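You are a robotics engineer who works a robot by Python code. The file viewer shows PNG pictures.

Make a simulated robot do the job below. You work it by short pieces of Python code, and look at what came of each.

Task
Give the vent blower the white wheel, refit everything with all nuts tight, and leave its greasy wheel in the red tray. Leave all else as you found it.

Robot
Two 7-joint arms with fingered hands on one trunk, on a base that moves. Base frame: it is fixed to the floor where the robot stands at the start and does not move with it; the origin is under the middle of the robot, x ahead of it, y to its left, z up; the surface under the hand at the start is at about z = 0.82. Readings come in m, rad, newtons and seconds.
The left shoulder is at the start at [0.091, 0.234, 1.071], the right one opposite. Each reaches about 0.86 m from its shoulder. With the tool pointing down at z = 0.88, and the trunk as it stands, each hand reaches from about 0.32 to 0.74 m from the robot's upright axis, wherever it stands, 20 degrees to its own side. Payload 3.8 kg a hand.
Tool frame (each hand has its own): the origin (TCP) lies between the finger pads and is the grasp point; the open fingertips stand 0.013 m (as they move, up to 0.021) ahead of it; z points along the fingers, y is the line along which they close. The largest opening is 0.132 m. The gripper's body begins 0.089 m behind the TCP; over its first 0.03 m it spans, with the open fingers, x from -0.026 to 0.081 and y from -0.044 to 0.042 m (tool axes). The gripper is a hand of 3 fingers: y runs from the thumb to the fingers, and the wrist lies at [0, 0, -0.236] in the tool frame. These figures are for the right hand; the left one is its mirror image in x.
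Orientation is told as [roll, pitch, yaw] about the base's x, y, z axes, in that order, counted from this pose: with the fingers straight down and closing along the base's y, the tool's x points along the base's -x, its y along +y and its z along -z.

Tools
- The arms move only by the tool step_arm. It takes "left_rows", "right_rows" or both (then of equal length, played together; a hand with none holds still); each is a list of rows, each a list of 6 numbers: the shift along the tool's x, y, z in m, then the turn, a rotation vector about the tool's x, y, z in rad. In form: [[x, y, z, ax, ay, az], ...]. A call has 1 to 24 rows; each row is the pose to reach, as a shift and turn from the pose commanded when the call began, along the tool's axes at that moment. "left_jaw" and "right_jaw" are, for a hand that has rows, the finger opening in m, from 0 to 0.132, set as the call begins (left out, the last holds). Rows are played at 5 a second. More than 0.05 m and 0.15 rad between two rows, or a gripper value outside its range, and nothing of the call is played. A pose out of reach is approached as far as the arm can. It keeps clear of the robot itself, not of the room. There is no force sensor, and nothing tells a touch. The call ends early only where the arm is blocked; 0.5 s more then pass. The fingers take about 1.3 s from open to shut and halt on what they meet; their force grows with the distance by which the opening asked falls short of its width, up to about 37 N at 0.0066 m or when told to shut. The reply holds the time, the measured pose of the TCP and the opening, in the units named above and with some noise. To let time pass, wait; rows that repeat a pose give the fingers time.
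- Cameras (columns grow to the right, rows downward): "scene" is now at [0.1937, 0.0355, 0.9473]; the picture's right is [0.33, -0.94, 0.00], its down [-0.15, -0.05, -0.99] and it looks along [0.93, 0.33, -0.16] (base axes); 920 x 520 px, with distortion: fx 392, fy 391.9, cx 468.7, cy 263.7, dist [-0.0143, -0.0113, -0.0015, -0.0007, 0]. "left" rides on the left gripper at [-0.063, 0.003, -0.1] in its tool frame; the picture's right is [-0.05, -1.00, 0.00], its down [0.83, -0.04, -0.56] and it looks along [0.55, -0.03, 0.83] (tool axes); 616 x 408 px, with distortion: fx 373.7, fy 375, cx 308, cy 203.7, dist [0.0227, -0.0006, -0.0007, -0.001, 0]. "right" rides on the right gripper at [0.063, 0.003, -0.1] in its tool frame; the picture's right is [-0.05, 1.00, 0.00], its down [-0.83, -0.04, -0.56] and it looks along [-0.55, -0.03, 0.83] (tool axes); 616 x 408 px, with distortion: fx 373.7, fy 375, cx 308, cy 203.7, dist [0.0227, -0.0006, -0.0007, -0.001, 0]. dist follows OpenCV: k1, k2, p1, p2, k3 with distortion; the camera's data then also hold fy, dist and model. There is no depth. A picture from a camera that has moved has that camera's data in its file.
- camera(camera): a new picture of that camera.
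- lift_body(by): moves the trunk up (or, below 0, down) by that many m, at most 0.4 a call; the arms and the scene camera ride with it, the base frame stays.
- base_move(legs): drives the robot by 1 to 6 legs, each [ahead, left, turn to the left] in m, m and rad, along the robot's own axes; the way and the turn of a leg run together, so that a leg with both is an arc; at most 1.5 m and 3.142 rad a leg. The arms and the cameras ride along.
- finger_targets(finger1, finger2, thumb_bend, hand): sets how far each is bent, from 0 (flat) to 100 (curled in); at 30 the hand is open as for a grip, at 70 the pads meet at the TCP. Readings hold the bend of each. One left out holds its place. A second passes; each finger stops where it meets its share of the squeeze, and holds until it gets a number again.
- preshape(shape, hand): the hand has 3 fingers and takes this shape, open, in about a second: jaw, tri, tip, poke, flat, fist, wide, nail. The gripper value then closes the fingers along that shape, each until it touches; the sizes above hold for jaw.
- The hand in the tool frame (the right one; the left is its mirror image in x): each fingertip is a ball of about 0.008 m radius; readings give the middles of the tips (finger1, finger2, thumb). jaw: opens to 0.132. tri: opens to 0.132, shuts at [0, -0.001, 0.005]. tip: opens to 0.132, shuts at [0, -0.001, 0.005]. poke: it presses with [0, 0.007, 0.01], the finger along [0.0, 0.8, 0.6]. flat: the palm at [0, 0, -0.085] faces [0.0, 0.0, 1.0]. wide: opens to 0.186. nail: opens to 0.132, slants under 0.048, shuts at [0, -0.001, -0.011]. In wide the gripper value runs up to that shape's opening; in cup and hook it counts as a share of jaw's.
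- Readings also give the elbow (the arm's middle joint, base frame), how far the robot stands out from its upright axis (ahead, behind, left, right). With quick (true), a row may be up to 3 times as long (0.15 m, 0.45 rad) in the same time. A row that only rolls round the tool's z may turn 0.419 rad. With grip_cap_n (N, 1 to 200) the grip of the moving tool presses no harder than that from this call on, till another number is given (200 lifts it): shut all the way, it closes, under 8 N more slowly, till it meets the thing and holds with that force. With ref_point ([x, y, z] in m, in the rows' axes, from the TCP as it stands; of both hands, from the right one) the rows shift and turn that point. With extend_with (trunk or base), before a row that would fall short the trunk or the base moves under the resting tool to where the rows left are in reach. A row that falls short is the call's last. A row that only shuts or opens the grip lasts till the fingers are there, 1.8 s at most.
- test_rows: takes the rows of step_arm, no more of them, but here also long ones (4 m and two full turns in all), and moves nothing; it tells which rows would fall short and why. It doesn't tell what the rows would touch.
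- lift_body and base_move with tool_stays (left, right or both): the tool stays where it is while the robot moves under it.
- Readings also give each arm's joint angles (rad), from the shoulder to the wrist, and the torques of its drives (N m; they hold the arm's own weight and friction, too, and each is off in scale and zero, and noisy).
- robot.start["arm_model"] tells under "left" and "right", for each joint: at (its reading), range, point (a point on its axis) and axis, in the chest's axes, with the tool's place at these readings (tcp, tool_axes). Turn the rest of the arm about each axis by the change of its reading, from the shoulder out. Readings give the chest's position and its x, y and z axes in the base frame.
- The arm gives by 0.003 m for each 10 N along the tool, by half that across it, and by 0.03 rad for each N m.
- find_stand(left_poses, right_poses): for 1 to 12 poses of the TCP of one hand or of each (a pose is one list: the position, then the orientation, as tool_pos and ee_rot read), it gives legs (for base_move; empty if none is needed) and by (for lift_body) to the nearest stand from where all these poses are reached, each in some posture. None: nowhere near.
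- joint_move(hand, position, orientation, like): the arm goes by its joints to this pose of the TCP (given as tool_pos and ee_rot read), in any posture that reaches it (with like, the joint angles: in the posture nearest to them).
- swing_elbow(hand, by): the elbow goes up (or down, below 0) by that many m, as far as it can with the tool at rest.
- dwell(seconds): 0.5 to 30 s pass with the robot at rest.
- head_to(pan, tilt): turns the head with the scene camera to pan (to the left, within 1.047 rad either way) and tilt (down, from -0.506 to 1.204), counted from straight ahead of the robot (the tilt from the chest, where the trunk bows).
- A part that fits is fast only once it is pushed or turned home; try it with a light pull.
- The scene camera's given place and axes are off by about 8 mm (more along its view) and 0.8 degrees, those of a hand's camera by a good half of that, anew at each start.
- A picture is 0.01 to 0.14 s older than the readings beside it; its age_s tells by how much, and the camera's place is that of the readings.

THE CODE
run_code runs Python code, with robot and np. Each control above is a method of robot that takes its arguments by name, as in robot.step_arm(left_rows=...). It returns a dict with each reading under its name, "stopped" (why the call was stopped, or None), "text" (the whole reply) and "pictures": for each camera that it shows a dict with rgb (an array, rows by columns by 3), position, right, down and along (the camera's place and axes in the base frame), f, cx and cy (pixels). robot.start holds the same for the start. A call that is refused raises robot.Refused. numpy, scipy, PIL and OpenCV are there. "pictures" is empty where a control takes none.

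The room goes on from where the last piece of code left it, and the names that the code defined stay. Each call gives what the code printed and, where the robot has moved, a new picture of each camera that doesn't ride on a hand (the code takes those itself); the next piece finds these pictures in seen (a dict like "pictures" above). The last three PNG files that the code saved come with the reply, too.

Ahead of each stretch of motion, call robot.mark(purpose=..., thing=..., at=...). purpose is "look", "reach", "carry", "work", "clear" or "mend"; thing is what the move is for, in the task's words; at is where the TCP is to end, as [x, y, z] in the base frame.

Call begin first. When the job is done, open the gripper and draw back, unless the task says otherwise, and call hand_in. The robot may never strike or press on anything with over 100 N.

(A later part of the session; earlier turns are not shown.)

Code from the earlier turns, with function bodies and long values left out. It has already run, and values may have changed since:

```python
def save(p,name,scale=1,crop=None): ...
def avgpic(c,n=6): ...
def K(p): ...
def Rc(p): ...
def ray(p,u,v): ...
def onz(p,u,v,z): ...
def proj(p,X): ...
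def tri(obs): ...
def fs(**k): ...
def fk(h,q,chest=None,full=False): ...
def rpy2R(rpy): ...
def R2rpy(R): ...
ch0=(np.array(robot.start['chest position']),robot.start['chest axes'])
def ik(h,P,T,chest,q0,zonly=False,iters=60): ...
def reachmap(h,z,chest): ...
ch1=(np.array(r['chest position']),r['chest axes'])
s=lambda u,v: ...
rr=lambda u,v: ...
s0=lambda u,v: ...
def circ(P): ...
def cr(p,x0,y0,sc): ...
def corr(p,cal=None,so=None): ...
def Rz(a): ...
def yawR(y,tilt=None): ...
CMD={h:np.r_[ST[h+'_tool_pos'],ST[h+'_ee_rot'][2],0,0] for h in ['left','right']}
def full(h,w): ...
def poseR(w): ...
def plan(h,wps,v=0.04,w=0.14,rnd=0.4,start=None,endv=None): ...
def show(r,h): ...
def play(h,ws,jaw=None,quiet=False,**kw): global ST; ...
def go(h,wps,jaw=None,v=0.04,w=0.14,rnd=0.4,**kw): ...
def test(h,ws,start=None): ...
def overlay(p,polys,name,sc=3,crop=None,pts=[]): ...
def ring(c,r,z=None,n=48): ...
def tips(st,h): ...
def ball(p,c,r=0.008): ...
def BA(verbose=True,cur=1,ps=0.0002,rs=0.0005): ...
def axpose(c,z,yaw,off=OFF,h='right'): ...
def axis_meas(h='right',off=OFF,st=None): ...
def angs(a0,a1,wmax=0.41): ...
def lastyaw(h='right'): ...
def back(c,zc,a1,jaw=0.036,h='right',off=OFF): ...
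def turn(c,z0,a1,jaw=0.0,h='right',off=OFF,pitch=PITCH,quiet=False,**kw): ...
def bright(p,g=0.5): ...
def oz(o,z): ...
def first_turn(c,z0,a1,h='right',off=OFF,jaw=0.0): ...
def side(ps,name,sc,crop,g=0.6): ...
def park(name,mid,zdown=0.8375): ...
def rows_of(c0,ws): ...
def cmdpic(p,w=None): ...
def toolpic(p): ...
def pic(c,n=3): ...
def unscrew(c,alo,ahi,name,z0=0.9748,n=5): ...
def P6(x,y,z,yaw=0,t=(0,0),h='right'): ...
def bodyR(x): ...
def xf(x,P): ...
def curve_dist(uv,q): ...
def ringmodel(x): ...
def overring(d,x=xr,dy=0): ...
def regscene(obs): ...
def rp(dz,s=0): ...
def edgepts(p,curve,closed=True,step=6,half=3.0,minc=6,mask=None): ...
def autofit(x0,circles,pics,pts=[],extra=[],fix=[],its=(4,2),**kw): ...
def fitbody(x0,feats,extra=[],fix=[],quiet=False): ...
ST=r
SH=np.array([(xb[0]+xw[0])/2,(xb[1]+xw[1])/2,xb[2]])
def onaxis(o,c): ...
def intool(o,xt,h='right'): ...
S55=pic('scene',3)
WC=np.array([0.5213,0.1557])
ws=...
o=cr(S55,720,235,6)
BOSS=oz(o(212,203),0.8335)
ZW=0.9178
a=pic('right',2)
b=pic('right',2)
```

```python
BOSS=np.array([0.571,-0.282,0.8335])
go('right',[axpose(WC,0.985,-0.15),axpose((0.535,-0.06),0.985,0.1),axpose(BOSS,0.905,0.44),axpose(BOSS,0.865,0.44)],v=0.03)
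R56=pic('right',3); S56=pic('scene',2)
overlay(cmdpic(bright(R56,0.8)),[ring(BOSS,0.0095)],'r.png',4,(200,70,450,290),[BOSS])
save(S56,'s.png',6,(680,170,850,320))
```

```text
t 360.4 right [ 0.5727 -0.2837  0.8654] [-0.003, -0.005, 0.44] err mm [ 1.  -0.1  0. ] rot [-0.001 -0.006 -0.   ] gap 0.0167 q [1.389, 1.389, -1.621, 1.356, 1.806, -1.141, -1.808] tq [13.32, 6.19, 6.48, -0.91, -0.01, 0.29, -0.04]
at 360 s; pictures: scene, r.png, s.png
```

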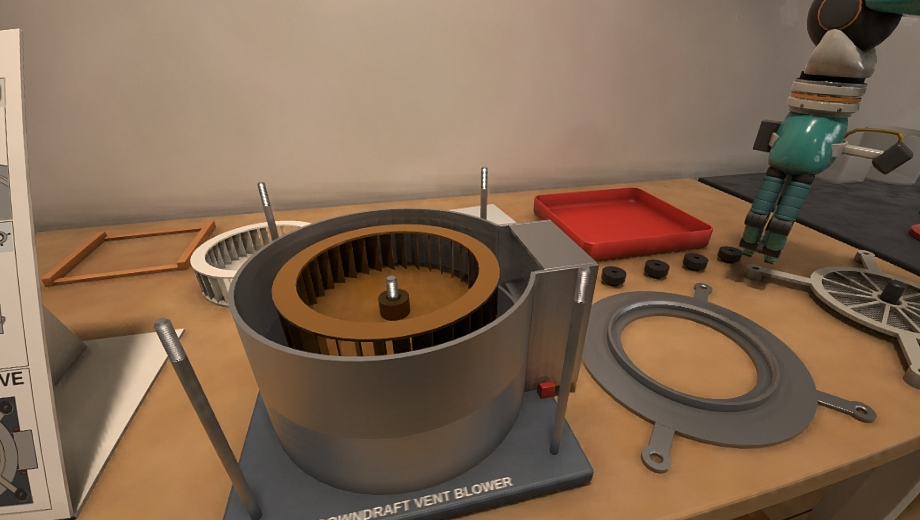

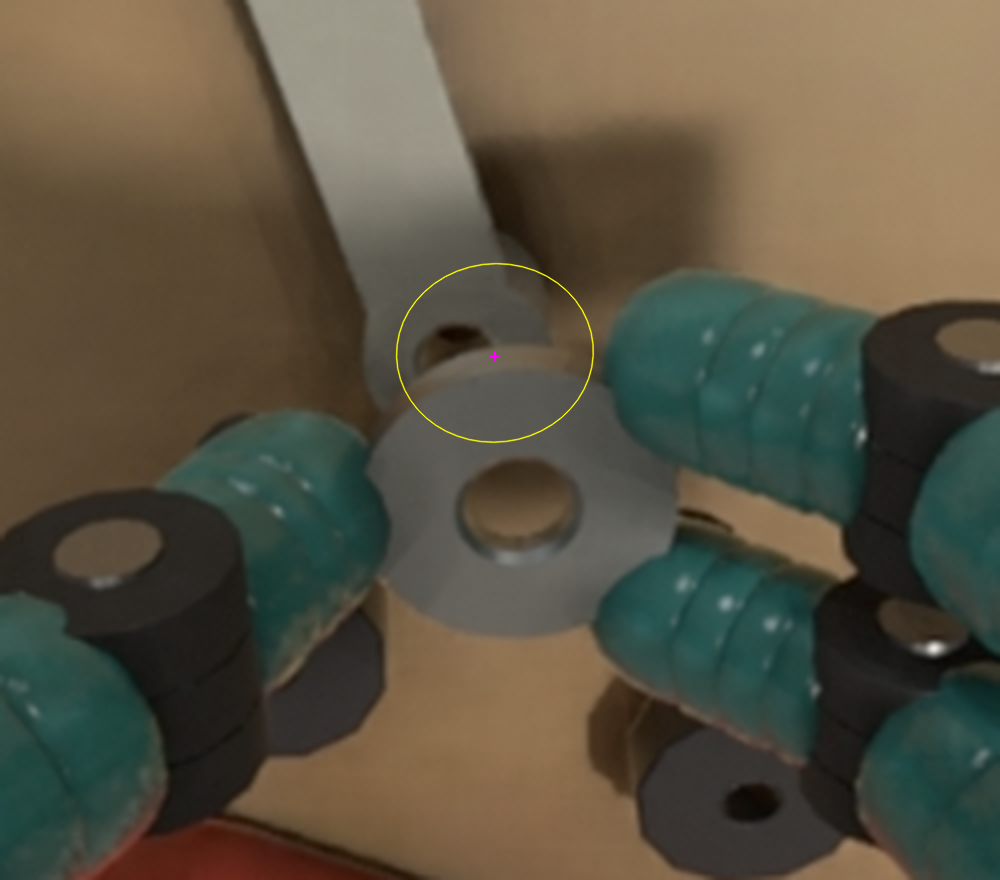

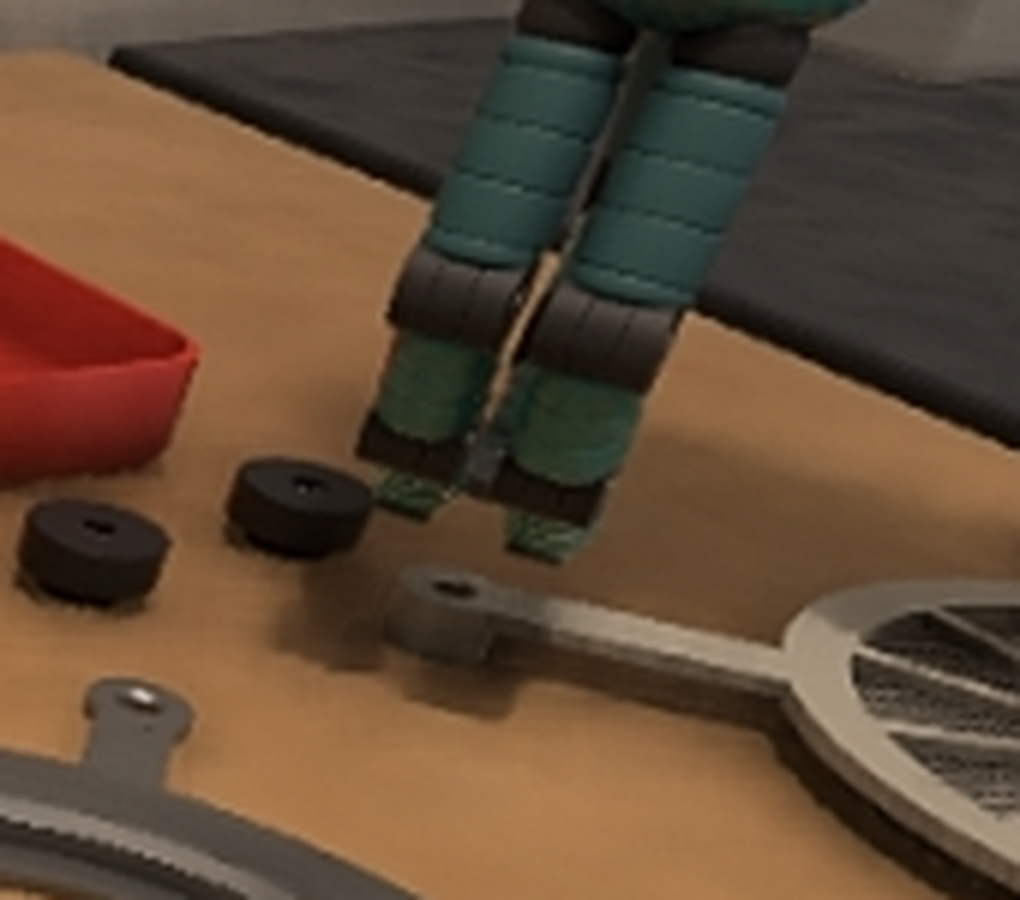

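```python
o=cr(cmdpic(R56),200,70,4); B2=oz(o(457,360),0.8335); print(B2)
o=cr(toolpic(R56),200,70,4); wt=oz(o(520,510),0.0033); print('washer in tool',wt)
BOSS=B2; OFFW=np.array([wt[0],wt[1],0])
robot.mark(purpose='carry',thing='washer',at=[BOSS[0],BOSS[1],0.8408])
go('right',[axpose(BOSS,0.85,0.44,OFFW),axpose(BOSS,0.8410,0.44,OFFW)],v=0.01)
a=pic('right',2)
side([a],'r.png',4,(200,70,450,290))
save(pic('scene',2),'s.png',6,(680,170,850,320))
```

```text
[ 0.5728 -0.2852  0.8335]
washer in tool [0.0001 0.0031 0.0033]
t 361.6 right [ 0.5754 -0.288   0.8415] [-0.003, -0.005, 0.44] err mm [ 1.3 -0.   0.1] rot [-0.001 -0.006 -0.   ] gap 0.0167 q [1.363, 1.349, -1.656, 1.302, 1.824, -1.089, -1.838] tq [13.57, 6.34, 6.06, -1.39, -0.08, 0.29, -0.04]
at 362 s; pictures: scene, r.png, s.png
```

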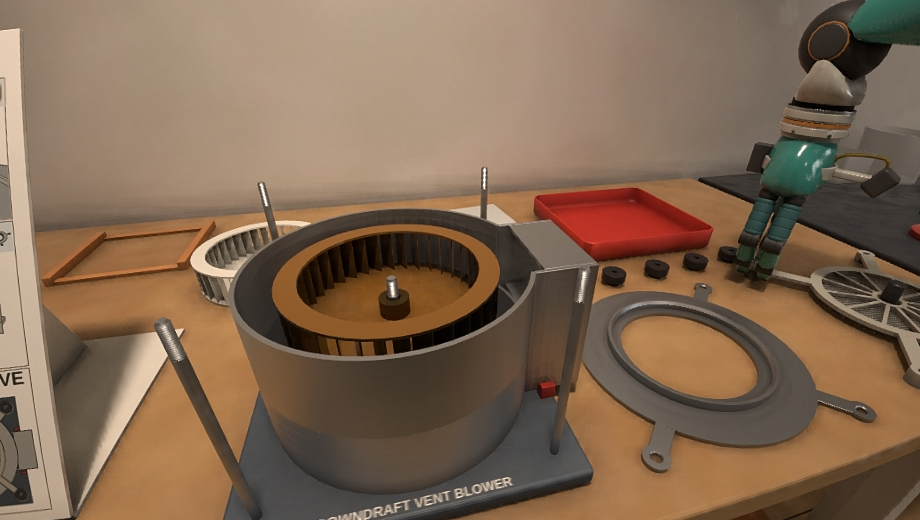

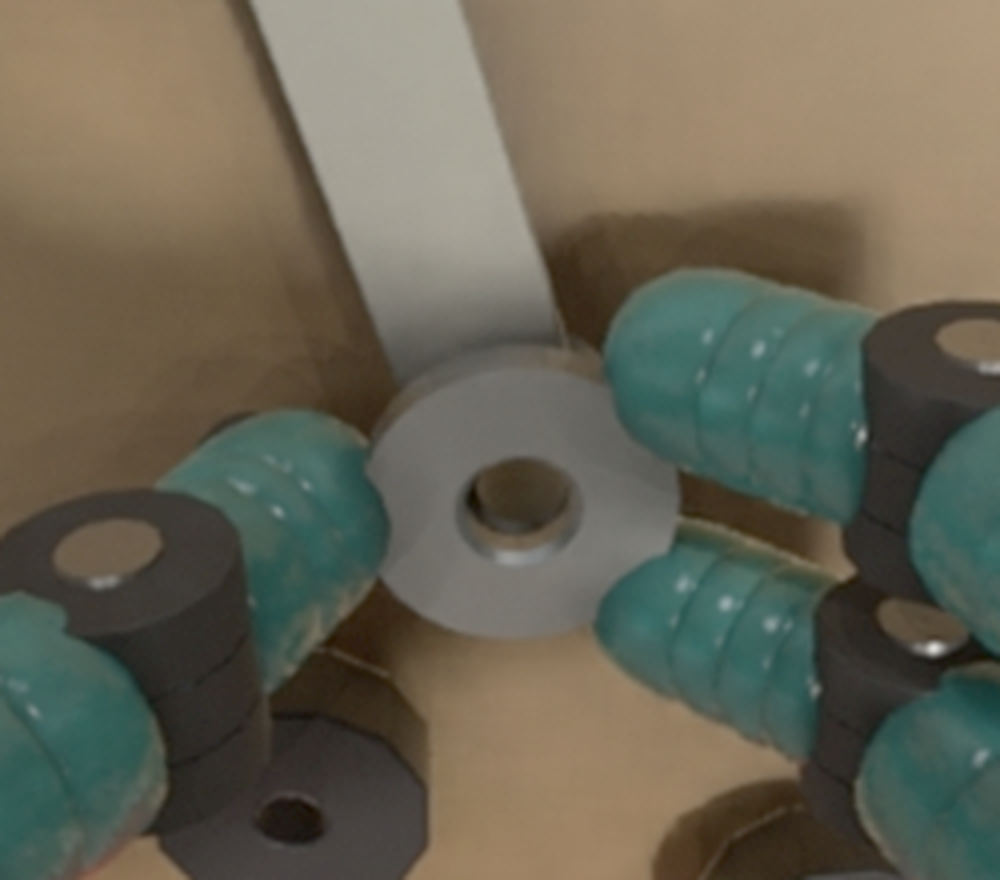

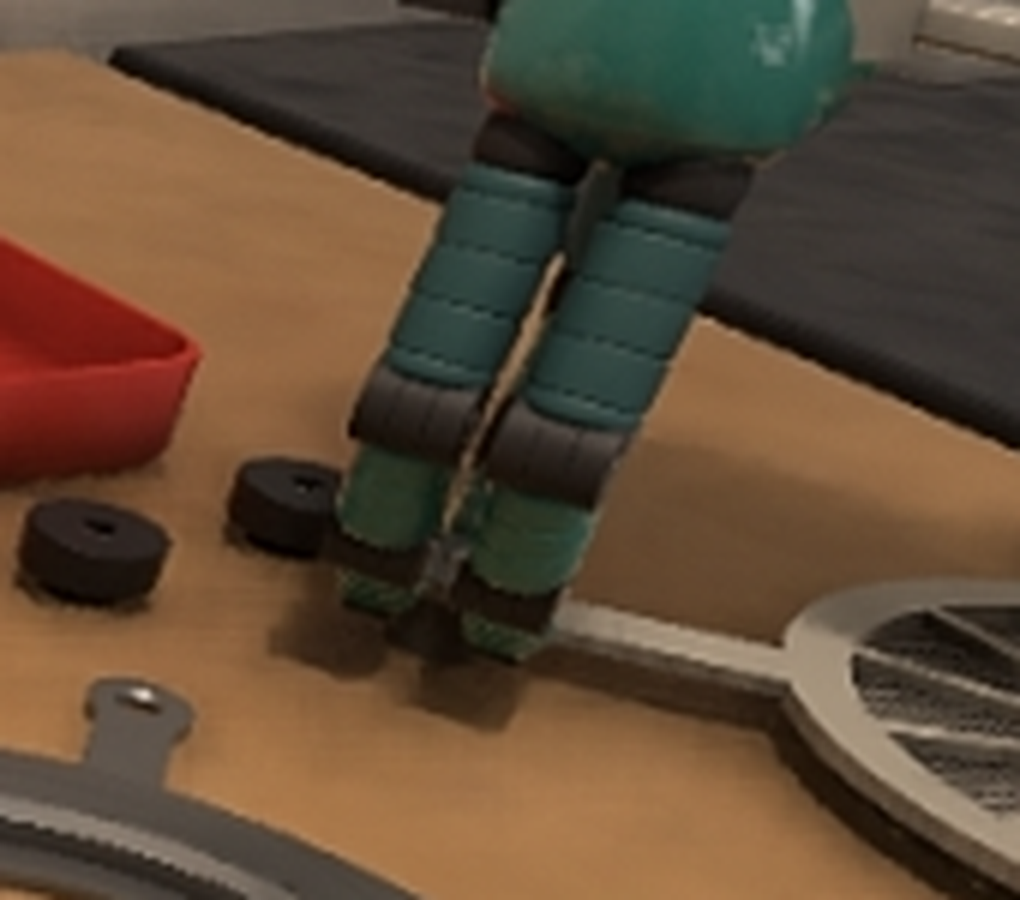

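```python
robot.mark(purpose='clear',thing='washer',at=[BOSS[0],BOSS[1],0.87])
WPOSE=CMD['right'].copy(); c=CMD['right'].copy()
play('right',[c,c+[0,0,0.008,0,0,0],c+[0,0,0.025,0,0,0]],jaw=0.032)
RW=pic('right',2)
robot.mark(purpose='reach',thing='greasy wheel',at=[SH[0],SH[1],0.913])
go('right',[axpose(BOSS,0.92,0.4),axpose((0.535,-0.06),0.985,0.1),axpose(WC,0.985,-0.06),axpose(WC,0.945,-0.06)],v=0.04)
R57=pic('right',3); S57=pic('scene',3)
side([RW],'w.png',4,(200,70,450,290))
overlay(cmdpic(bright(R57,0.7)),[ring(SH,0.0107,0.9107),ring(SH,0.0107,0.898),ring(SH,0.0603,0.9345),ring(SH,0.0747,0.9345)],'r.png',2.5,None,[[SH[0],SH[1],0.927]])
save(S57,'s.png',5,(520,160,800,300))
```

```text
t 363.5 right [ 0.5743 -0.2884  0.8663] [-0.003, -0.005, 0.438] err mm [ 0.2 -0.4 -0.1] rot [-0.001 -0.006 -0.002] gap 0.0307 q [1.398, 1.384, -1.637, 1.33, 1.822, -1.14, -1.833] tq [14.11, 5.44, 6.58, -2.17, 0.13, 0.14, -0.15]  
t 366.9 right [0.5205 0.1534 0.9456] [0.0, -0.001, -0.06] err mm [-0.6 -0.5  0.2] rot [-0.    -0.001 -0.   ] gap 0.0308 q [1.82, 0.726, -1.609, 1.747, 1.751, -1.274, -0.168] tq [15.77, 3.68, 7.04, -1.1, -0.04, 0.3, -0.08]
at 367 s; pictures: scene, w.png, r.png, s.png
```

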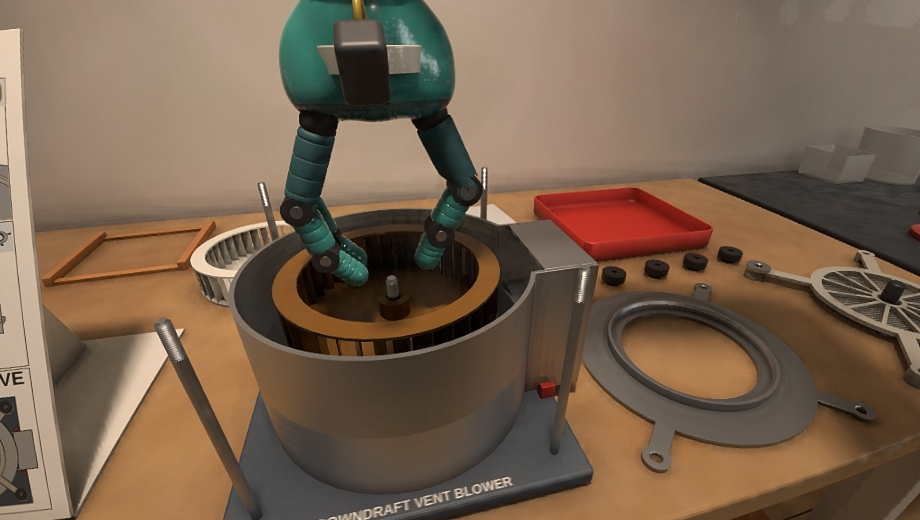

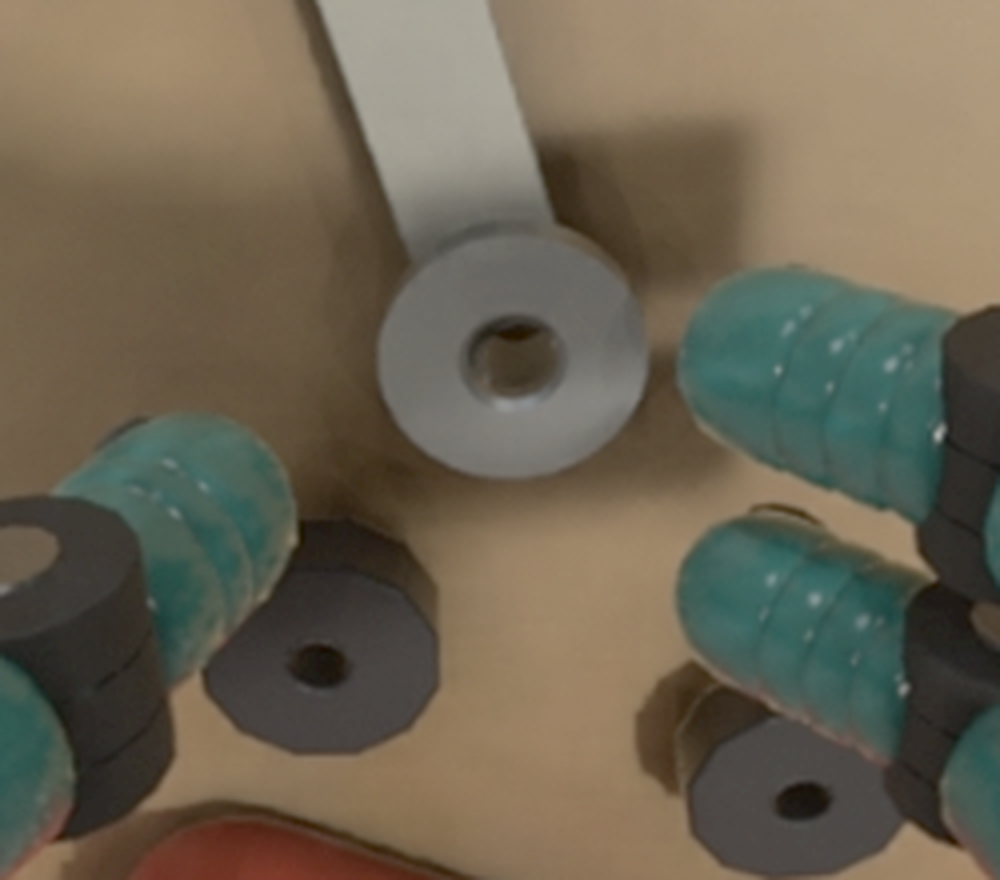

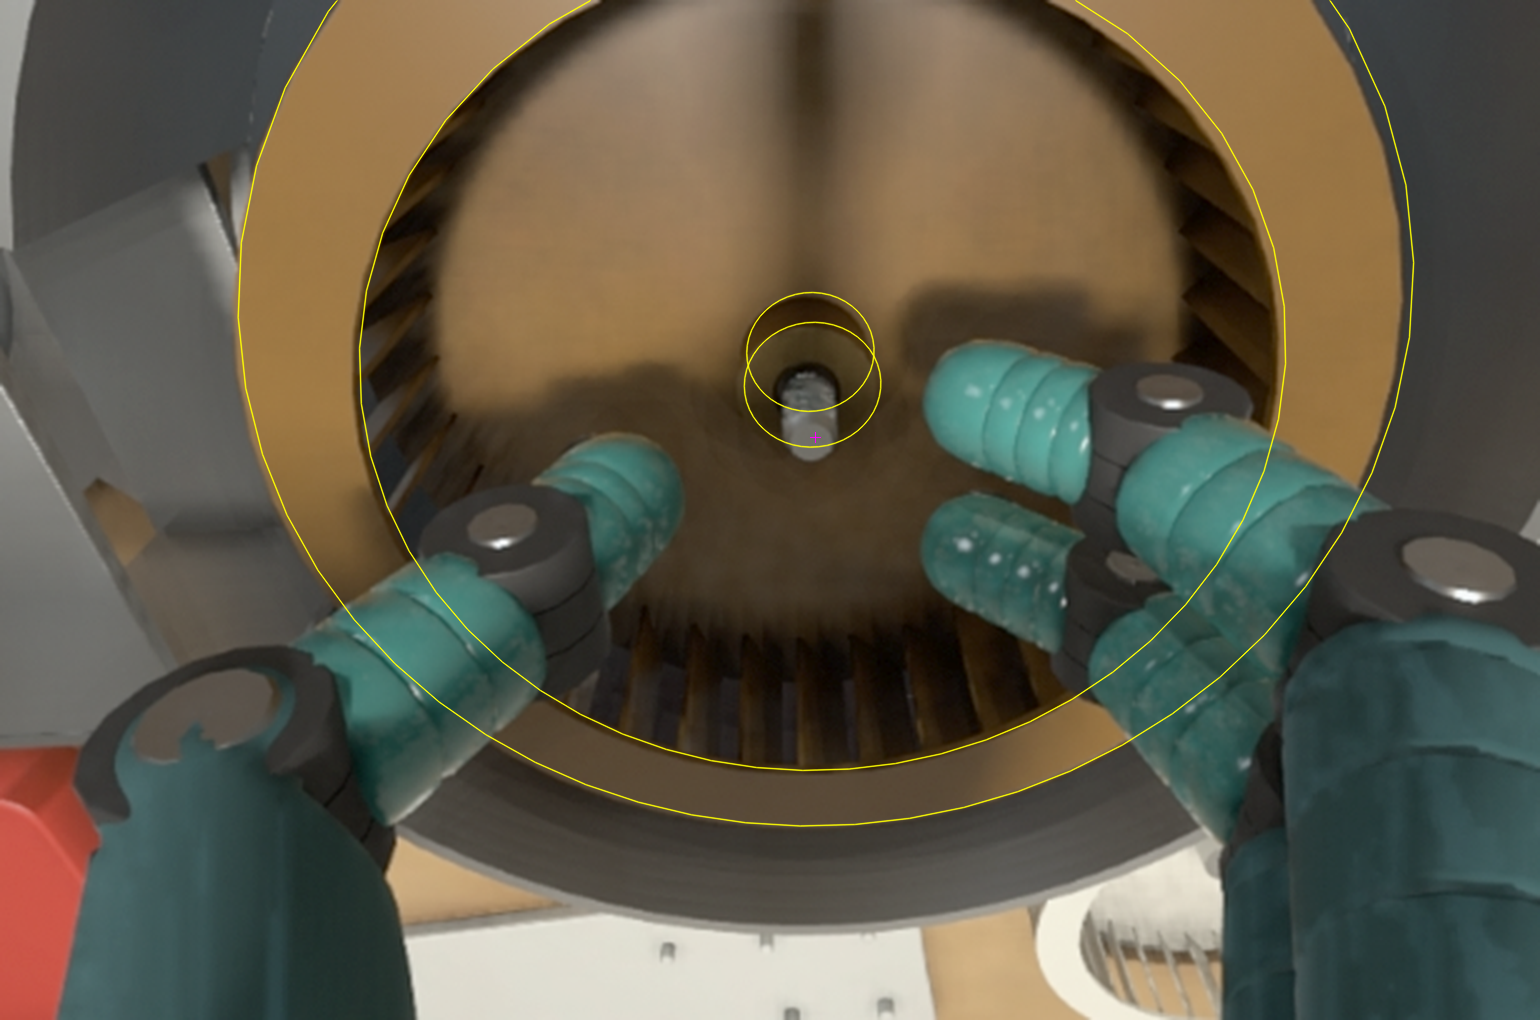

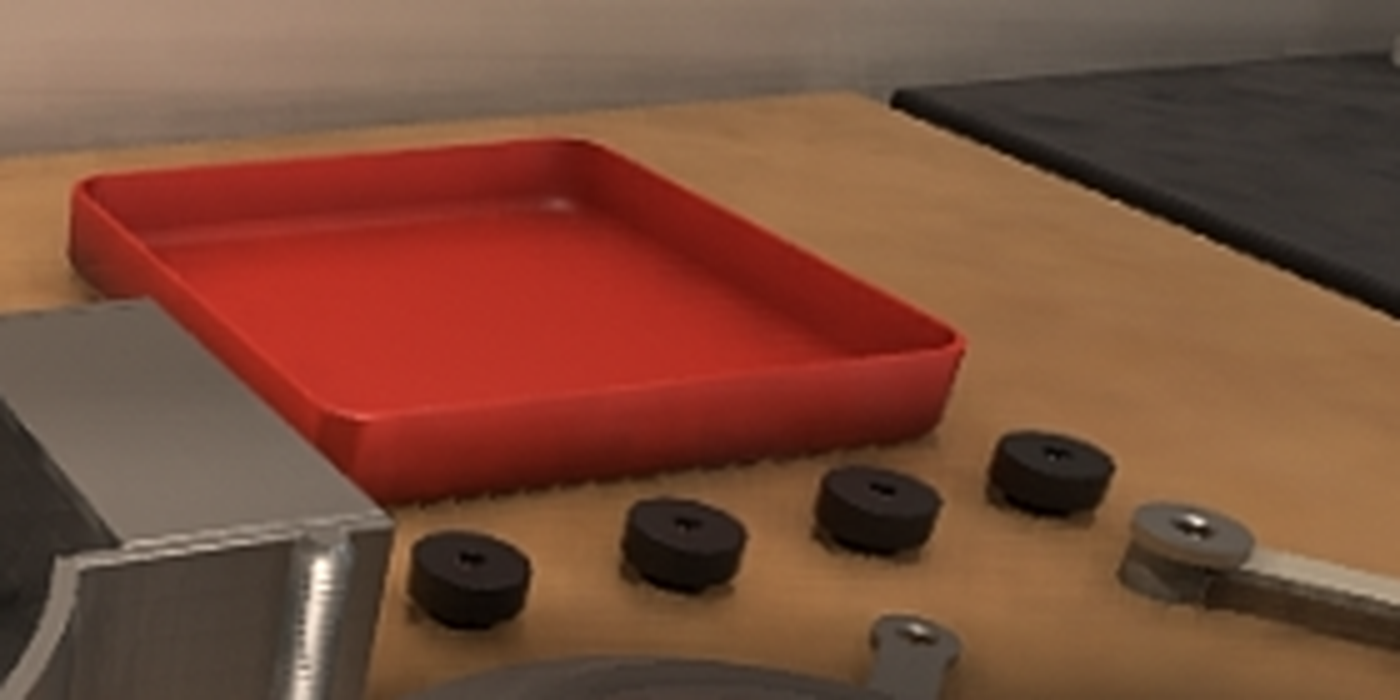

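```python
o=cr(S57,520,160,5)
b1=oz(o(935,435),0.8205); print('bottom near right',b1, 'top', onaxis(o(962,345),b1))
for zz in (0.848,0.852):
    T_=[oz(o(*uv),zz) for uv in [(335,420),(985,345),(580,135),(62,182)]]; print(zz,np.array(T_),np.mean(T_,0))
OFFH=np.array([0,0.003,0]); ZH=0.9132
go('right',[axpose(WC,ZH,-0.06,OFFH)],v=0.012)
a=pic('right',2)
play('right',[CMD['right'].copy()],jaw=0.0,grip_cap_n=30)
b=pic('right',2); print(ST['right_fingertips'])
side([a,b],'r.png',4,(240,110,410,270))
save(pic('scene',2),'s.png',6,(310,220,480,340))
```

```text
bottom near right [ 0.652  -0.2916  0.8205] top [ 0.6525 -0.2912  0.8481]
0.848 [[ 0.6629 -0.1001  0.848 ]
 [ 0.6507 -0.2975  0.848 ]
 [ 0.8371 -0.3074  0.848 ]
 [ 0.8456 -0.1099  0.848 ]] [ 0.749  -0.2037  0.848 ]
0.852 [[ 0.6559 -0.0951  0.852 ]
 [ 0.644  -0.289   0.852 ]
 [ 0.827  -0.2987  0.852 ]
 [ 0.8353 -0.1048  0.852 ]] [ 0.7406 -0.1969  0.852 ]
t 368.0 right [0.5217 0.1527 0.9123] [0.0, -0.001, -0.06] err mm [ 0.7 -0.  -1.3] rot [-0.    -0.001 -0.   ] gap 0.0308 q [1.768, 0.703, -1.634, 1.735, 1.693, -1.234, -0.161] tq [16.37, 3.88, 7.65, -1.17, 0.02, 0.2, -0.09]  
t 368.9 right [0.5215 0.1527 0.9127] [0.0, -0.001, -0.06] err mm [ 0.5 -0.  -0.9] rot [-0.    -0.001 -0.   ] gap 0.0123 q [1.768, 0.703, -1.634, 1.735, 1.693, -1.234, -0.159] tq [16.26, 3.07, 6.74, -1.22, 0.16, 0.25, -0.1]  
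[[0.0121, 0.0165, 0.0057], [-0.0127, 0.0161, 0.0057], [0.0003, -0.0165, 0.0049]]
at 369 s; pictures: scene, r.png, s.png
```

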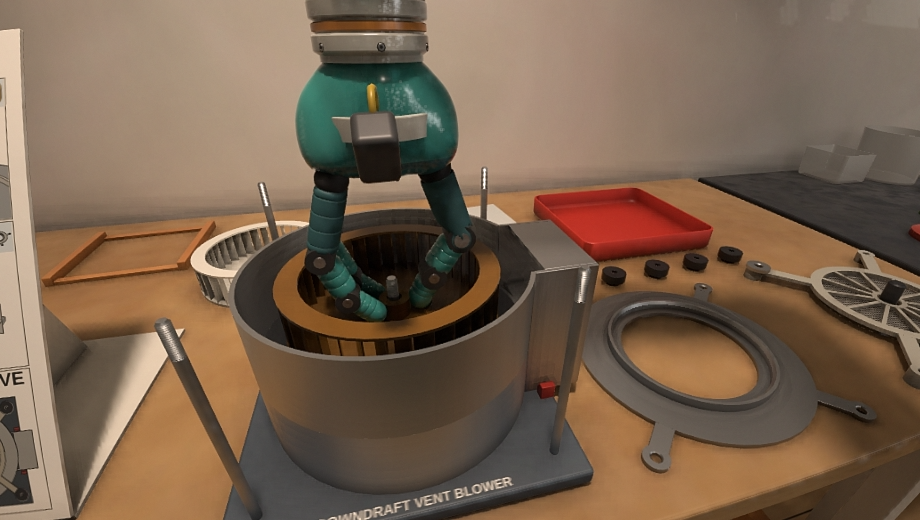

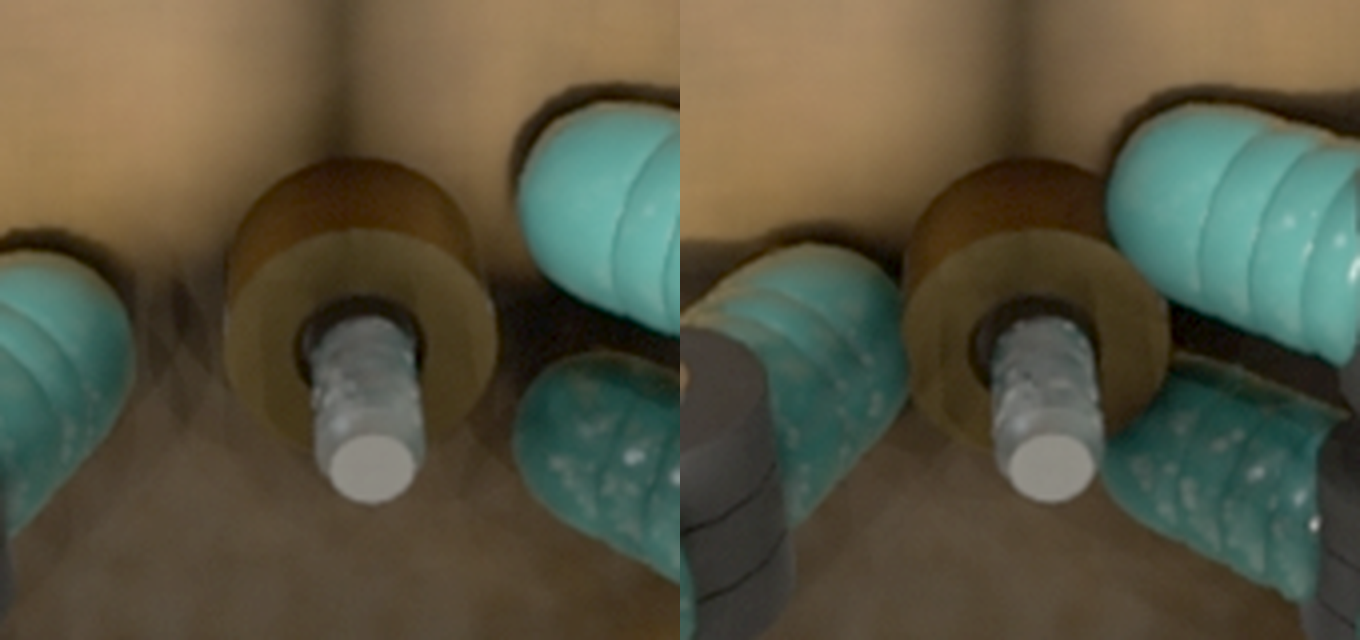

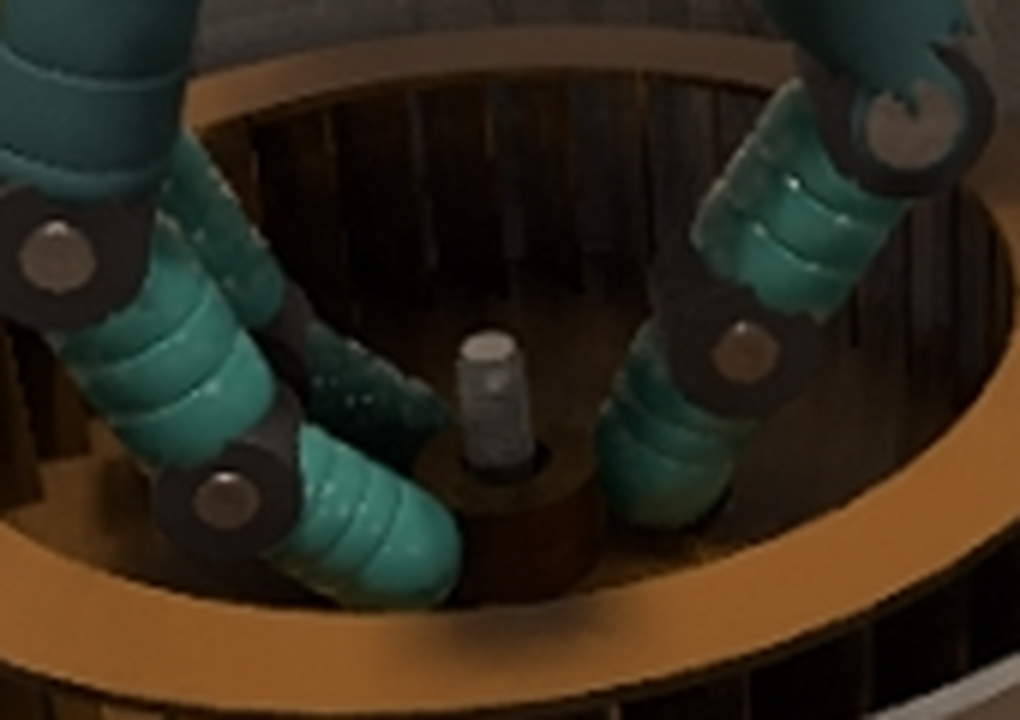

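```python
TRAY=np.array([0.747,-0.202])
robot.mark(purpose='carry',thing='greasy wheel',at=[TRAY[0],TRAY[1],0.842])
c=CMD['right'].copy()
play('right',[c+[0,0,d,0,0,0] for d in (0.003,0.009,0.017,0.026,0.035,0.043,0.048)])
b2=pic('right',2); print(ST['right_fingertips'])
side([b,b2],'r.png',1.4,(0,0,616,408))
save(pic('scene',2),'s.png',3,(220,130,600,400))
```

```text
t 370.7 right [0.5219 0.1523 0.9598] [0.0, -0.001, -0.06] err mm [ 0.9 -0.4 -1.8] rot [-0.    -0.001 -0.   ] gap 0.013 q [1.838, 0.744, -1.593, 1.751, 1.775, -1.297, -0.178] tq [17.32, 4.01, 7.94, -1.31, 0.2, 0.13, -0.09]  
[[0.0119, 0.0161, 0.005], [-0.0122, 0.0116, 0.004], [0.0005, -0.0124, 0.0033]]
at 371 s; pictures: scene, r.png, s.png
```

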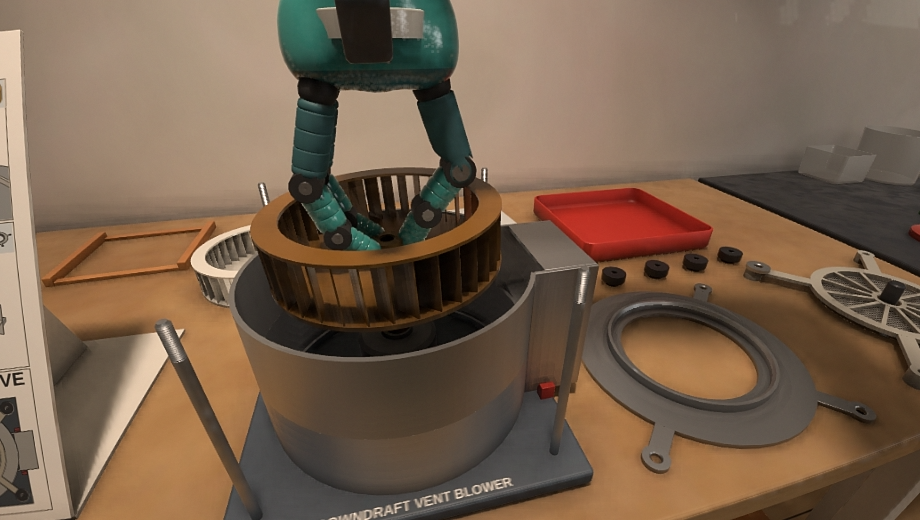

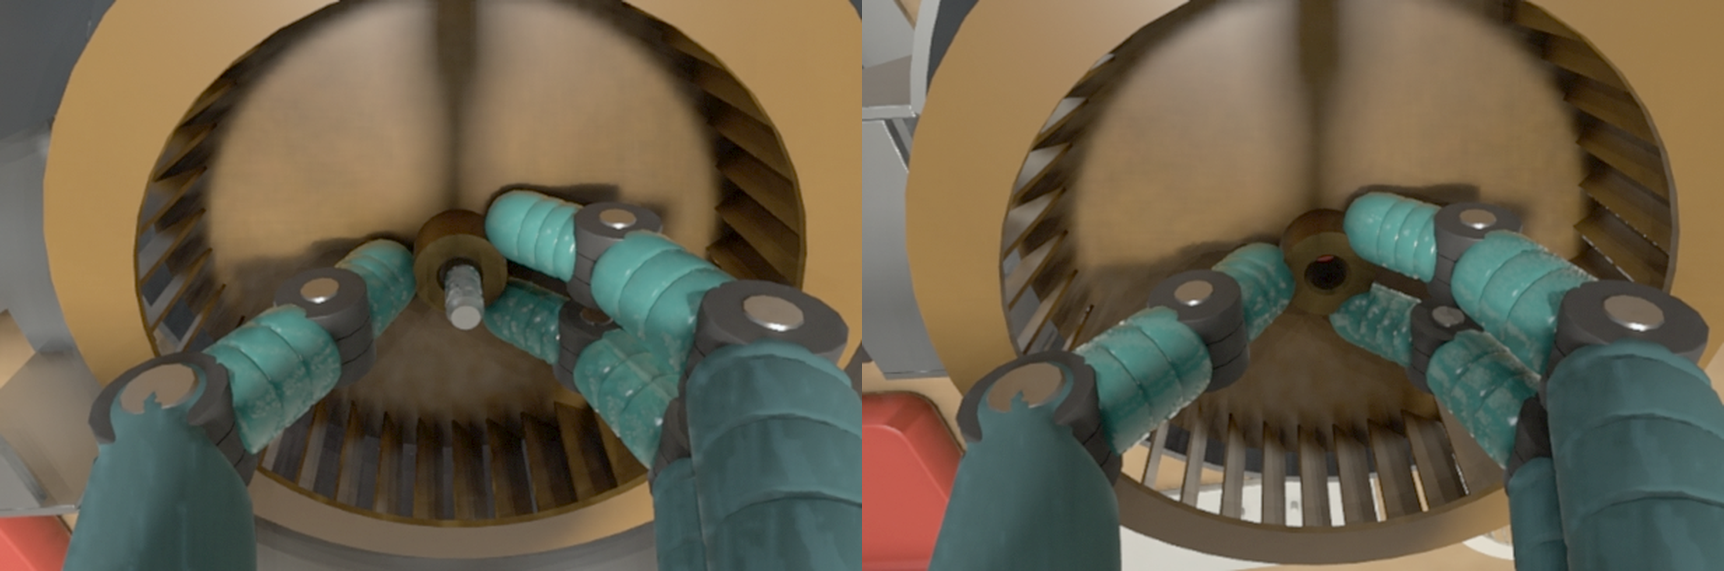

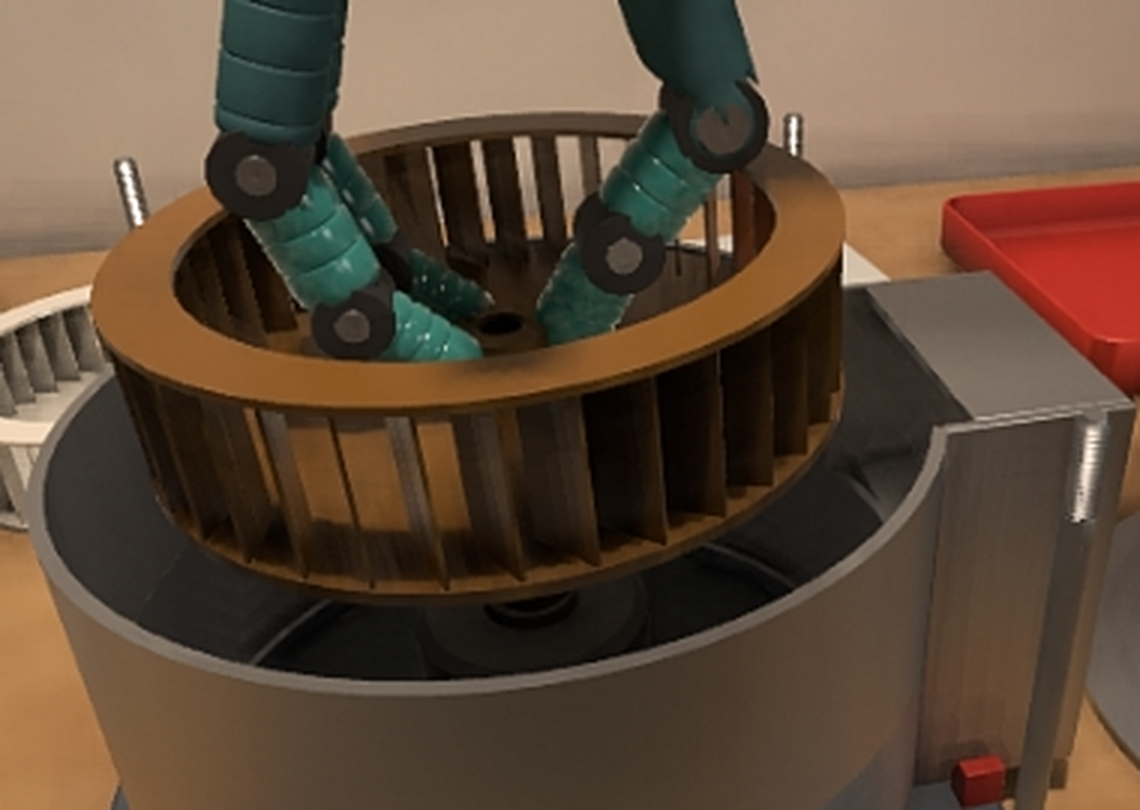

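```python
ws=plan('right',[axpose(WC,1.005,-0.06,OFFH),axpose((0.56,-0.03),1.005,-0.06,OFFH),axpose(TRAY,1.0,-0.06,OFFH)])
test('right',ws)
side([b,b2],'r.png',5,(250,110,410,270))
```

```text
right hand would fall short: row 13, 14 (row 13: the arm is stretched; short by 0.014 m and 0.0 rad; the last pose is in reach with the trunk moved by -0.05 m; with extend_with the robot looks for a place from which the rows are in reach)
right fingertips at the last pose, as now bent (base frame): [[0.736, -0.188, 0.995], [0.76, -0.194, 0.996], [0.746, -0.217, 0.997]]
at 371 s; pictures: scene, r.png
```

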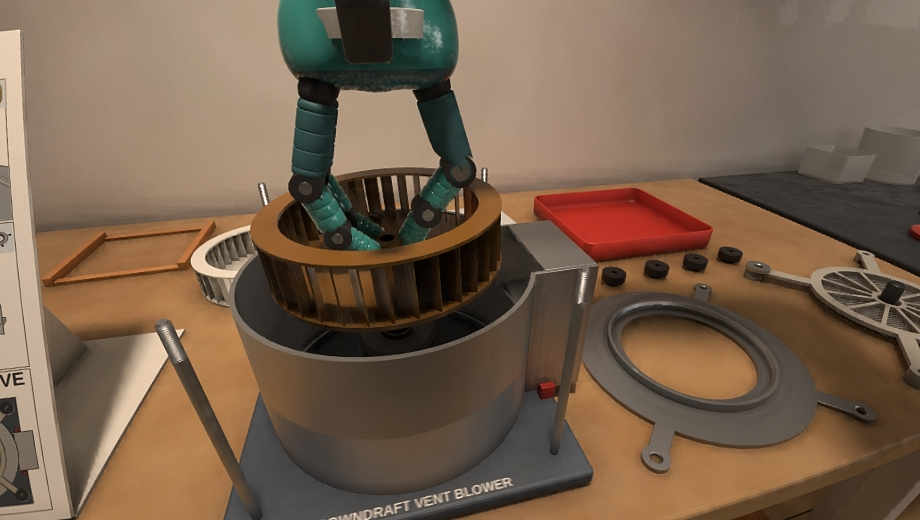

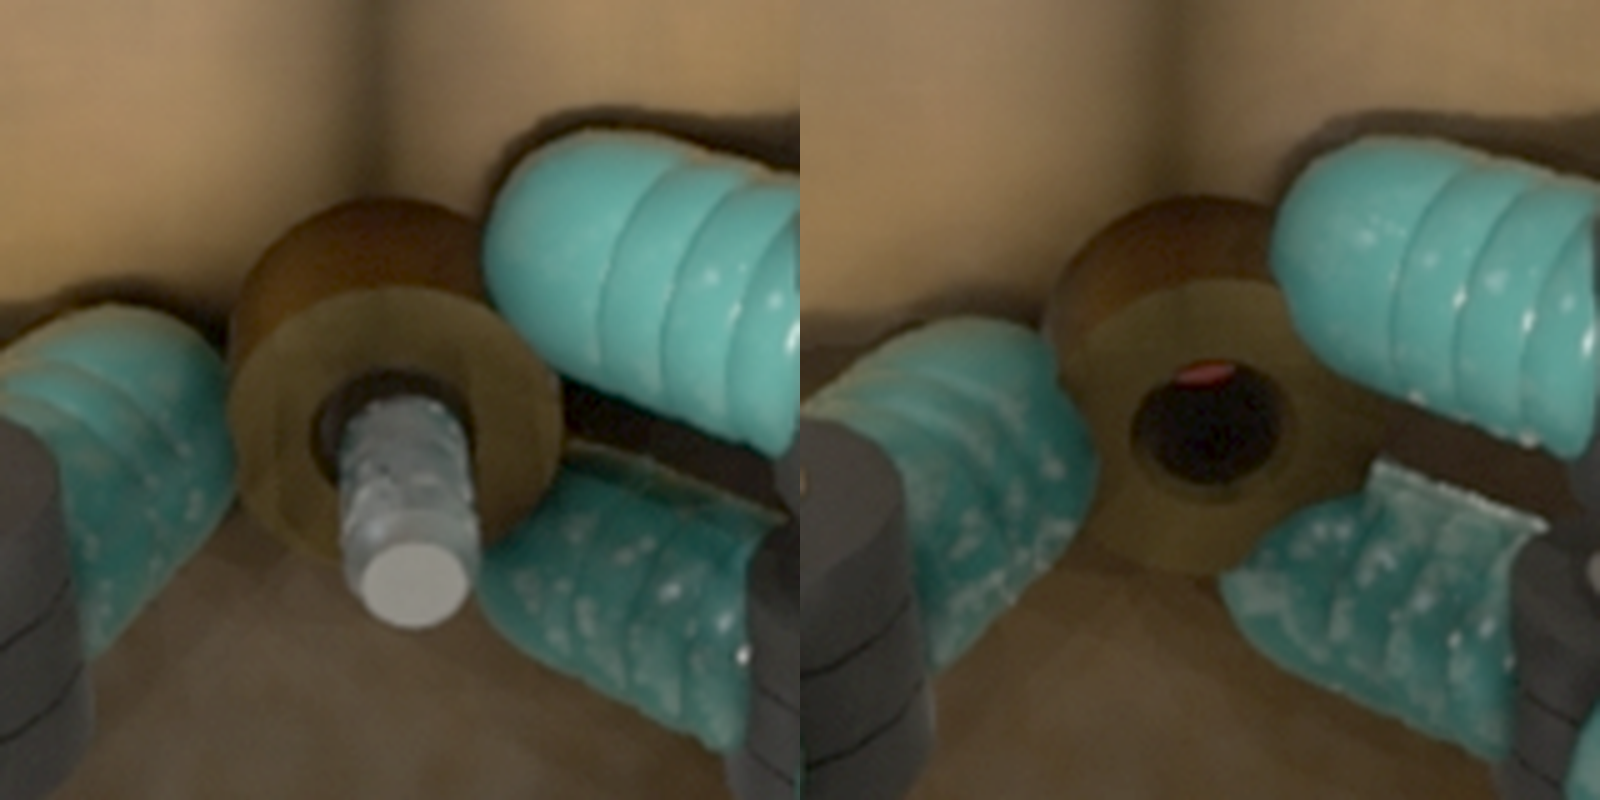

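```python
print({k:v for k,v in robot.start.items() if 'chest' in k or 'base' in k or 'trunk' in k or 'body' in k})
print({k:v for k,v in ST.items() if k not in ('pictures','text')})
print(ch0,ch1)
for z in (0.842,):
    test('right',[axpose((0.745,-0.2),z,-0.06,OFFH)])
test('left',[np.array([0.7555,0.286,0.838,0,0,0])])
```

```text
{'trunk travel left (down, up)': [-0.365, 0.117], 'chest position': [0.0436, 0.0006, 1.0632], 'chest axes': [[0.8847, 0.0, -0.4662], [0.0, 1.0, 0.0], [0.4662, 0.0, 0.8847]]}
{'stopped': None, 'clock': 370.7, 'left_tool_pos': [0.4581, 0.5142, 1.1922], 'left_ee_rot': [0.0, -0.001, -0.001], 'left_finger_gap': 0.132, 'left_shape': 'jaw', 'left_bend': [30.0, 30.0, 30.0], 'left_fingertips': [[-0.0117, 0.0742, 0.0047], [0.0113, 0.0738, 0.0052], [-0.0006, -0.075, 0.0043]], 'left_joint angles': [1.63, 1.496, -0.822, 1.874, -1.127, 2.005, -0.667], 'left_joint torques': [11.46, 3.46, 7.89, -2.68, -0.02, 0.05, 0.02], 'left_elbow': [0.2744, 0.7055, 1.2917], 'right_tool_pos': [0.5219, 0.1523, 0.9598], 'right_ee_rot': [0.0, -0.001, -0.06], 'right_finger_gap': 0.013, 'right_shape': 'jaw', 'right_bend': [65.0, 68.0, 67.0], 'right_fingertips': [[0.0119, 0.0161, 0.005], [-0.0122, 0.0116, 0.004], [0.0005, -0.0124, 0.0033]], 'right_joint angles': [1.838, 0.744, -1.593, 1.751, 1.775, -1.297, -0.178], 'right_joint torques': [17.32, 4.01, 7.94, -1.31, 0.2, 0.13, -0.09], 'right_elbow': [0.4278, -0.1223, 1.2762], "right joints allow a turn about the tool's z of": [3.84, -2.793], 'trunk travel left (down, up)': [-0.479, 0.002], 'robot x, y, heading': [0.0942, 0.1988, -0.003], 'stands out': [0.47, 0.28, 0.575, 0.384], 'chest position': [0.08, 0.1977, 1.1812], 'chest axes': [[0.9916, -0.0033, -0.1294], [0.0033, 1.0, 0.0], [0.1294, -0.0004, 0.9916]], 'head pan, tilt': [-0.298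, 0.499]}
(array([0.0436, 0.0006, 1.0632]), [[0.8847, 0.0, -0.4662], [0.0, 1.0, 0.0], [0.4662, 0.0, 0.8847]]) (array([-0.0128, -0.0001,  1.1824]), [[0.991, -0.0001, -0.134], [0.0001, 1.0, -0.0001], [0.134, 0.0001, 0.991]])
right hand would fall short: row 1 (row 1: the arm is stretched; short by 0.044 m and 0.0 rad; the last pose is in reach with the trunk moved by -0.05 m; with extend_with the robot looks for a place from which the rows are in reach)
right fingertips at the last pose, as now bent (base frame): [[0.734, -0.186, 0.837], [0.758, -0.192, 0.838], [0.745, -0.215, 0.839]]
left hand would fall short: row 1 (row 1: the arm is stretched; short by 0.05 m and 0.0 rad; the last pose is in reach with the trunk moved by -0.05 m; with extend_with the robot looks for a place from which the rows are in reach)
left fingertips at the last pose, as now bent (base frame): [[0.768, 0.36, 0.834], [0.744, 0.36, 0.834], [0.756, 0.211, 0.835]]
at 371 s; pictures: scene
```

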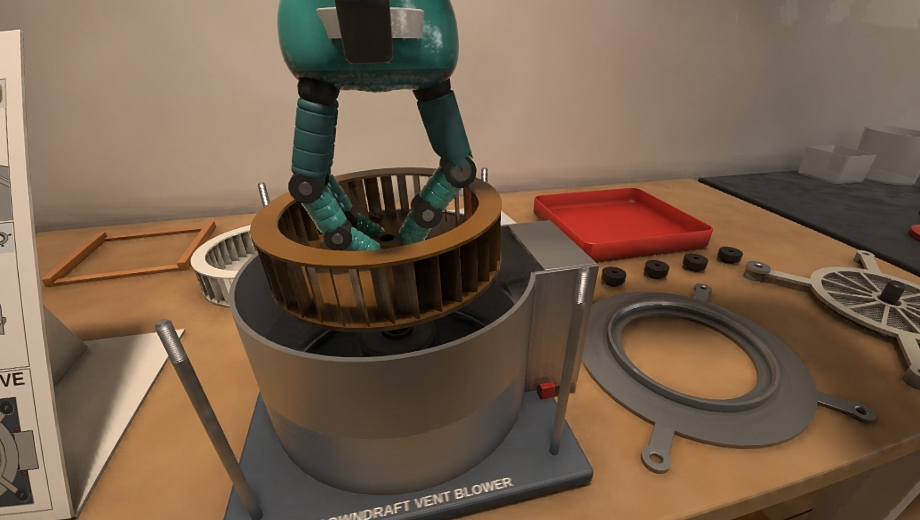

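```python
ws=plan('right',[axpose(WC,1.01,-0.06,OFFH),axpose((0.60,-0.01),1.01,-0.06,OFFH),axpose((0.712,-0.185),0.985,-0.06,OFFH)],v=0.02)
r=test('right',ws)
if 'every row' in r['text']:
    play('right',ws)
    b3=pic('right',2); print(ST['right_fingertips'])
    side([b2,b3],'r.png',1.4,(0,0,616,408))
    S58=pic('scene',4); save(bright(S58,0.6),'s.png',5,(270,210,520,380))
```

```text
every row is in reach
right fingertips at the last pose, as now bent (base frame): [[0.701, -0.171, 0.98], [0.725, -0.177, 0.981], [0.711, -0.2, 0.982]]
t 375.7 right [ 0.7112 -0.1876  0.9847] [0.002, -0.001, -0.06] err mm [-0.5  0.4 -0.7] rot [ 0.002 -0.001  0.   ] gap 0.013 q [1.649, 0.876, -1.524, 0.604, 1.831, -1.531, -1.457] tq [19.52, 4.85, 4.11, -1.69, 0.0, 0.31, -0.04]  
[[0.0125, 0.0149, 0.0051], [-0.0122, 0.0116, 0.004], [-0.0006, -0.0128, 0.0032]]
at 376 s; pictures: scene, r.png, s.png
```

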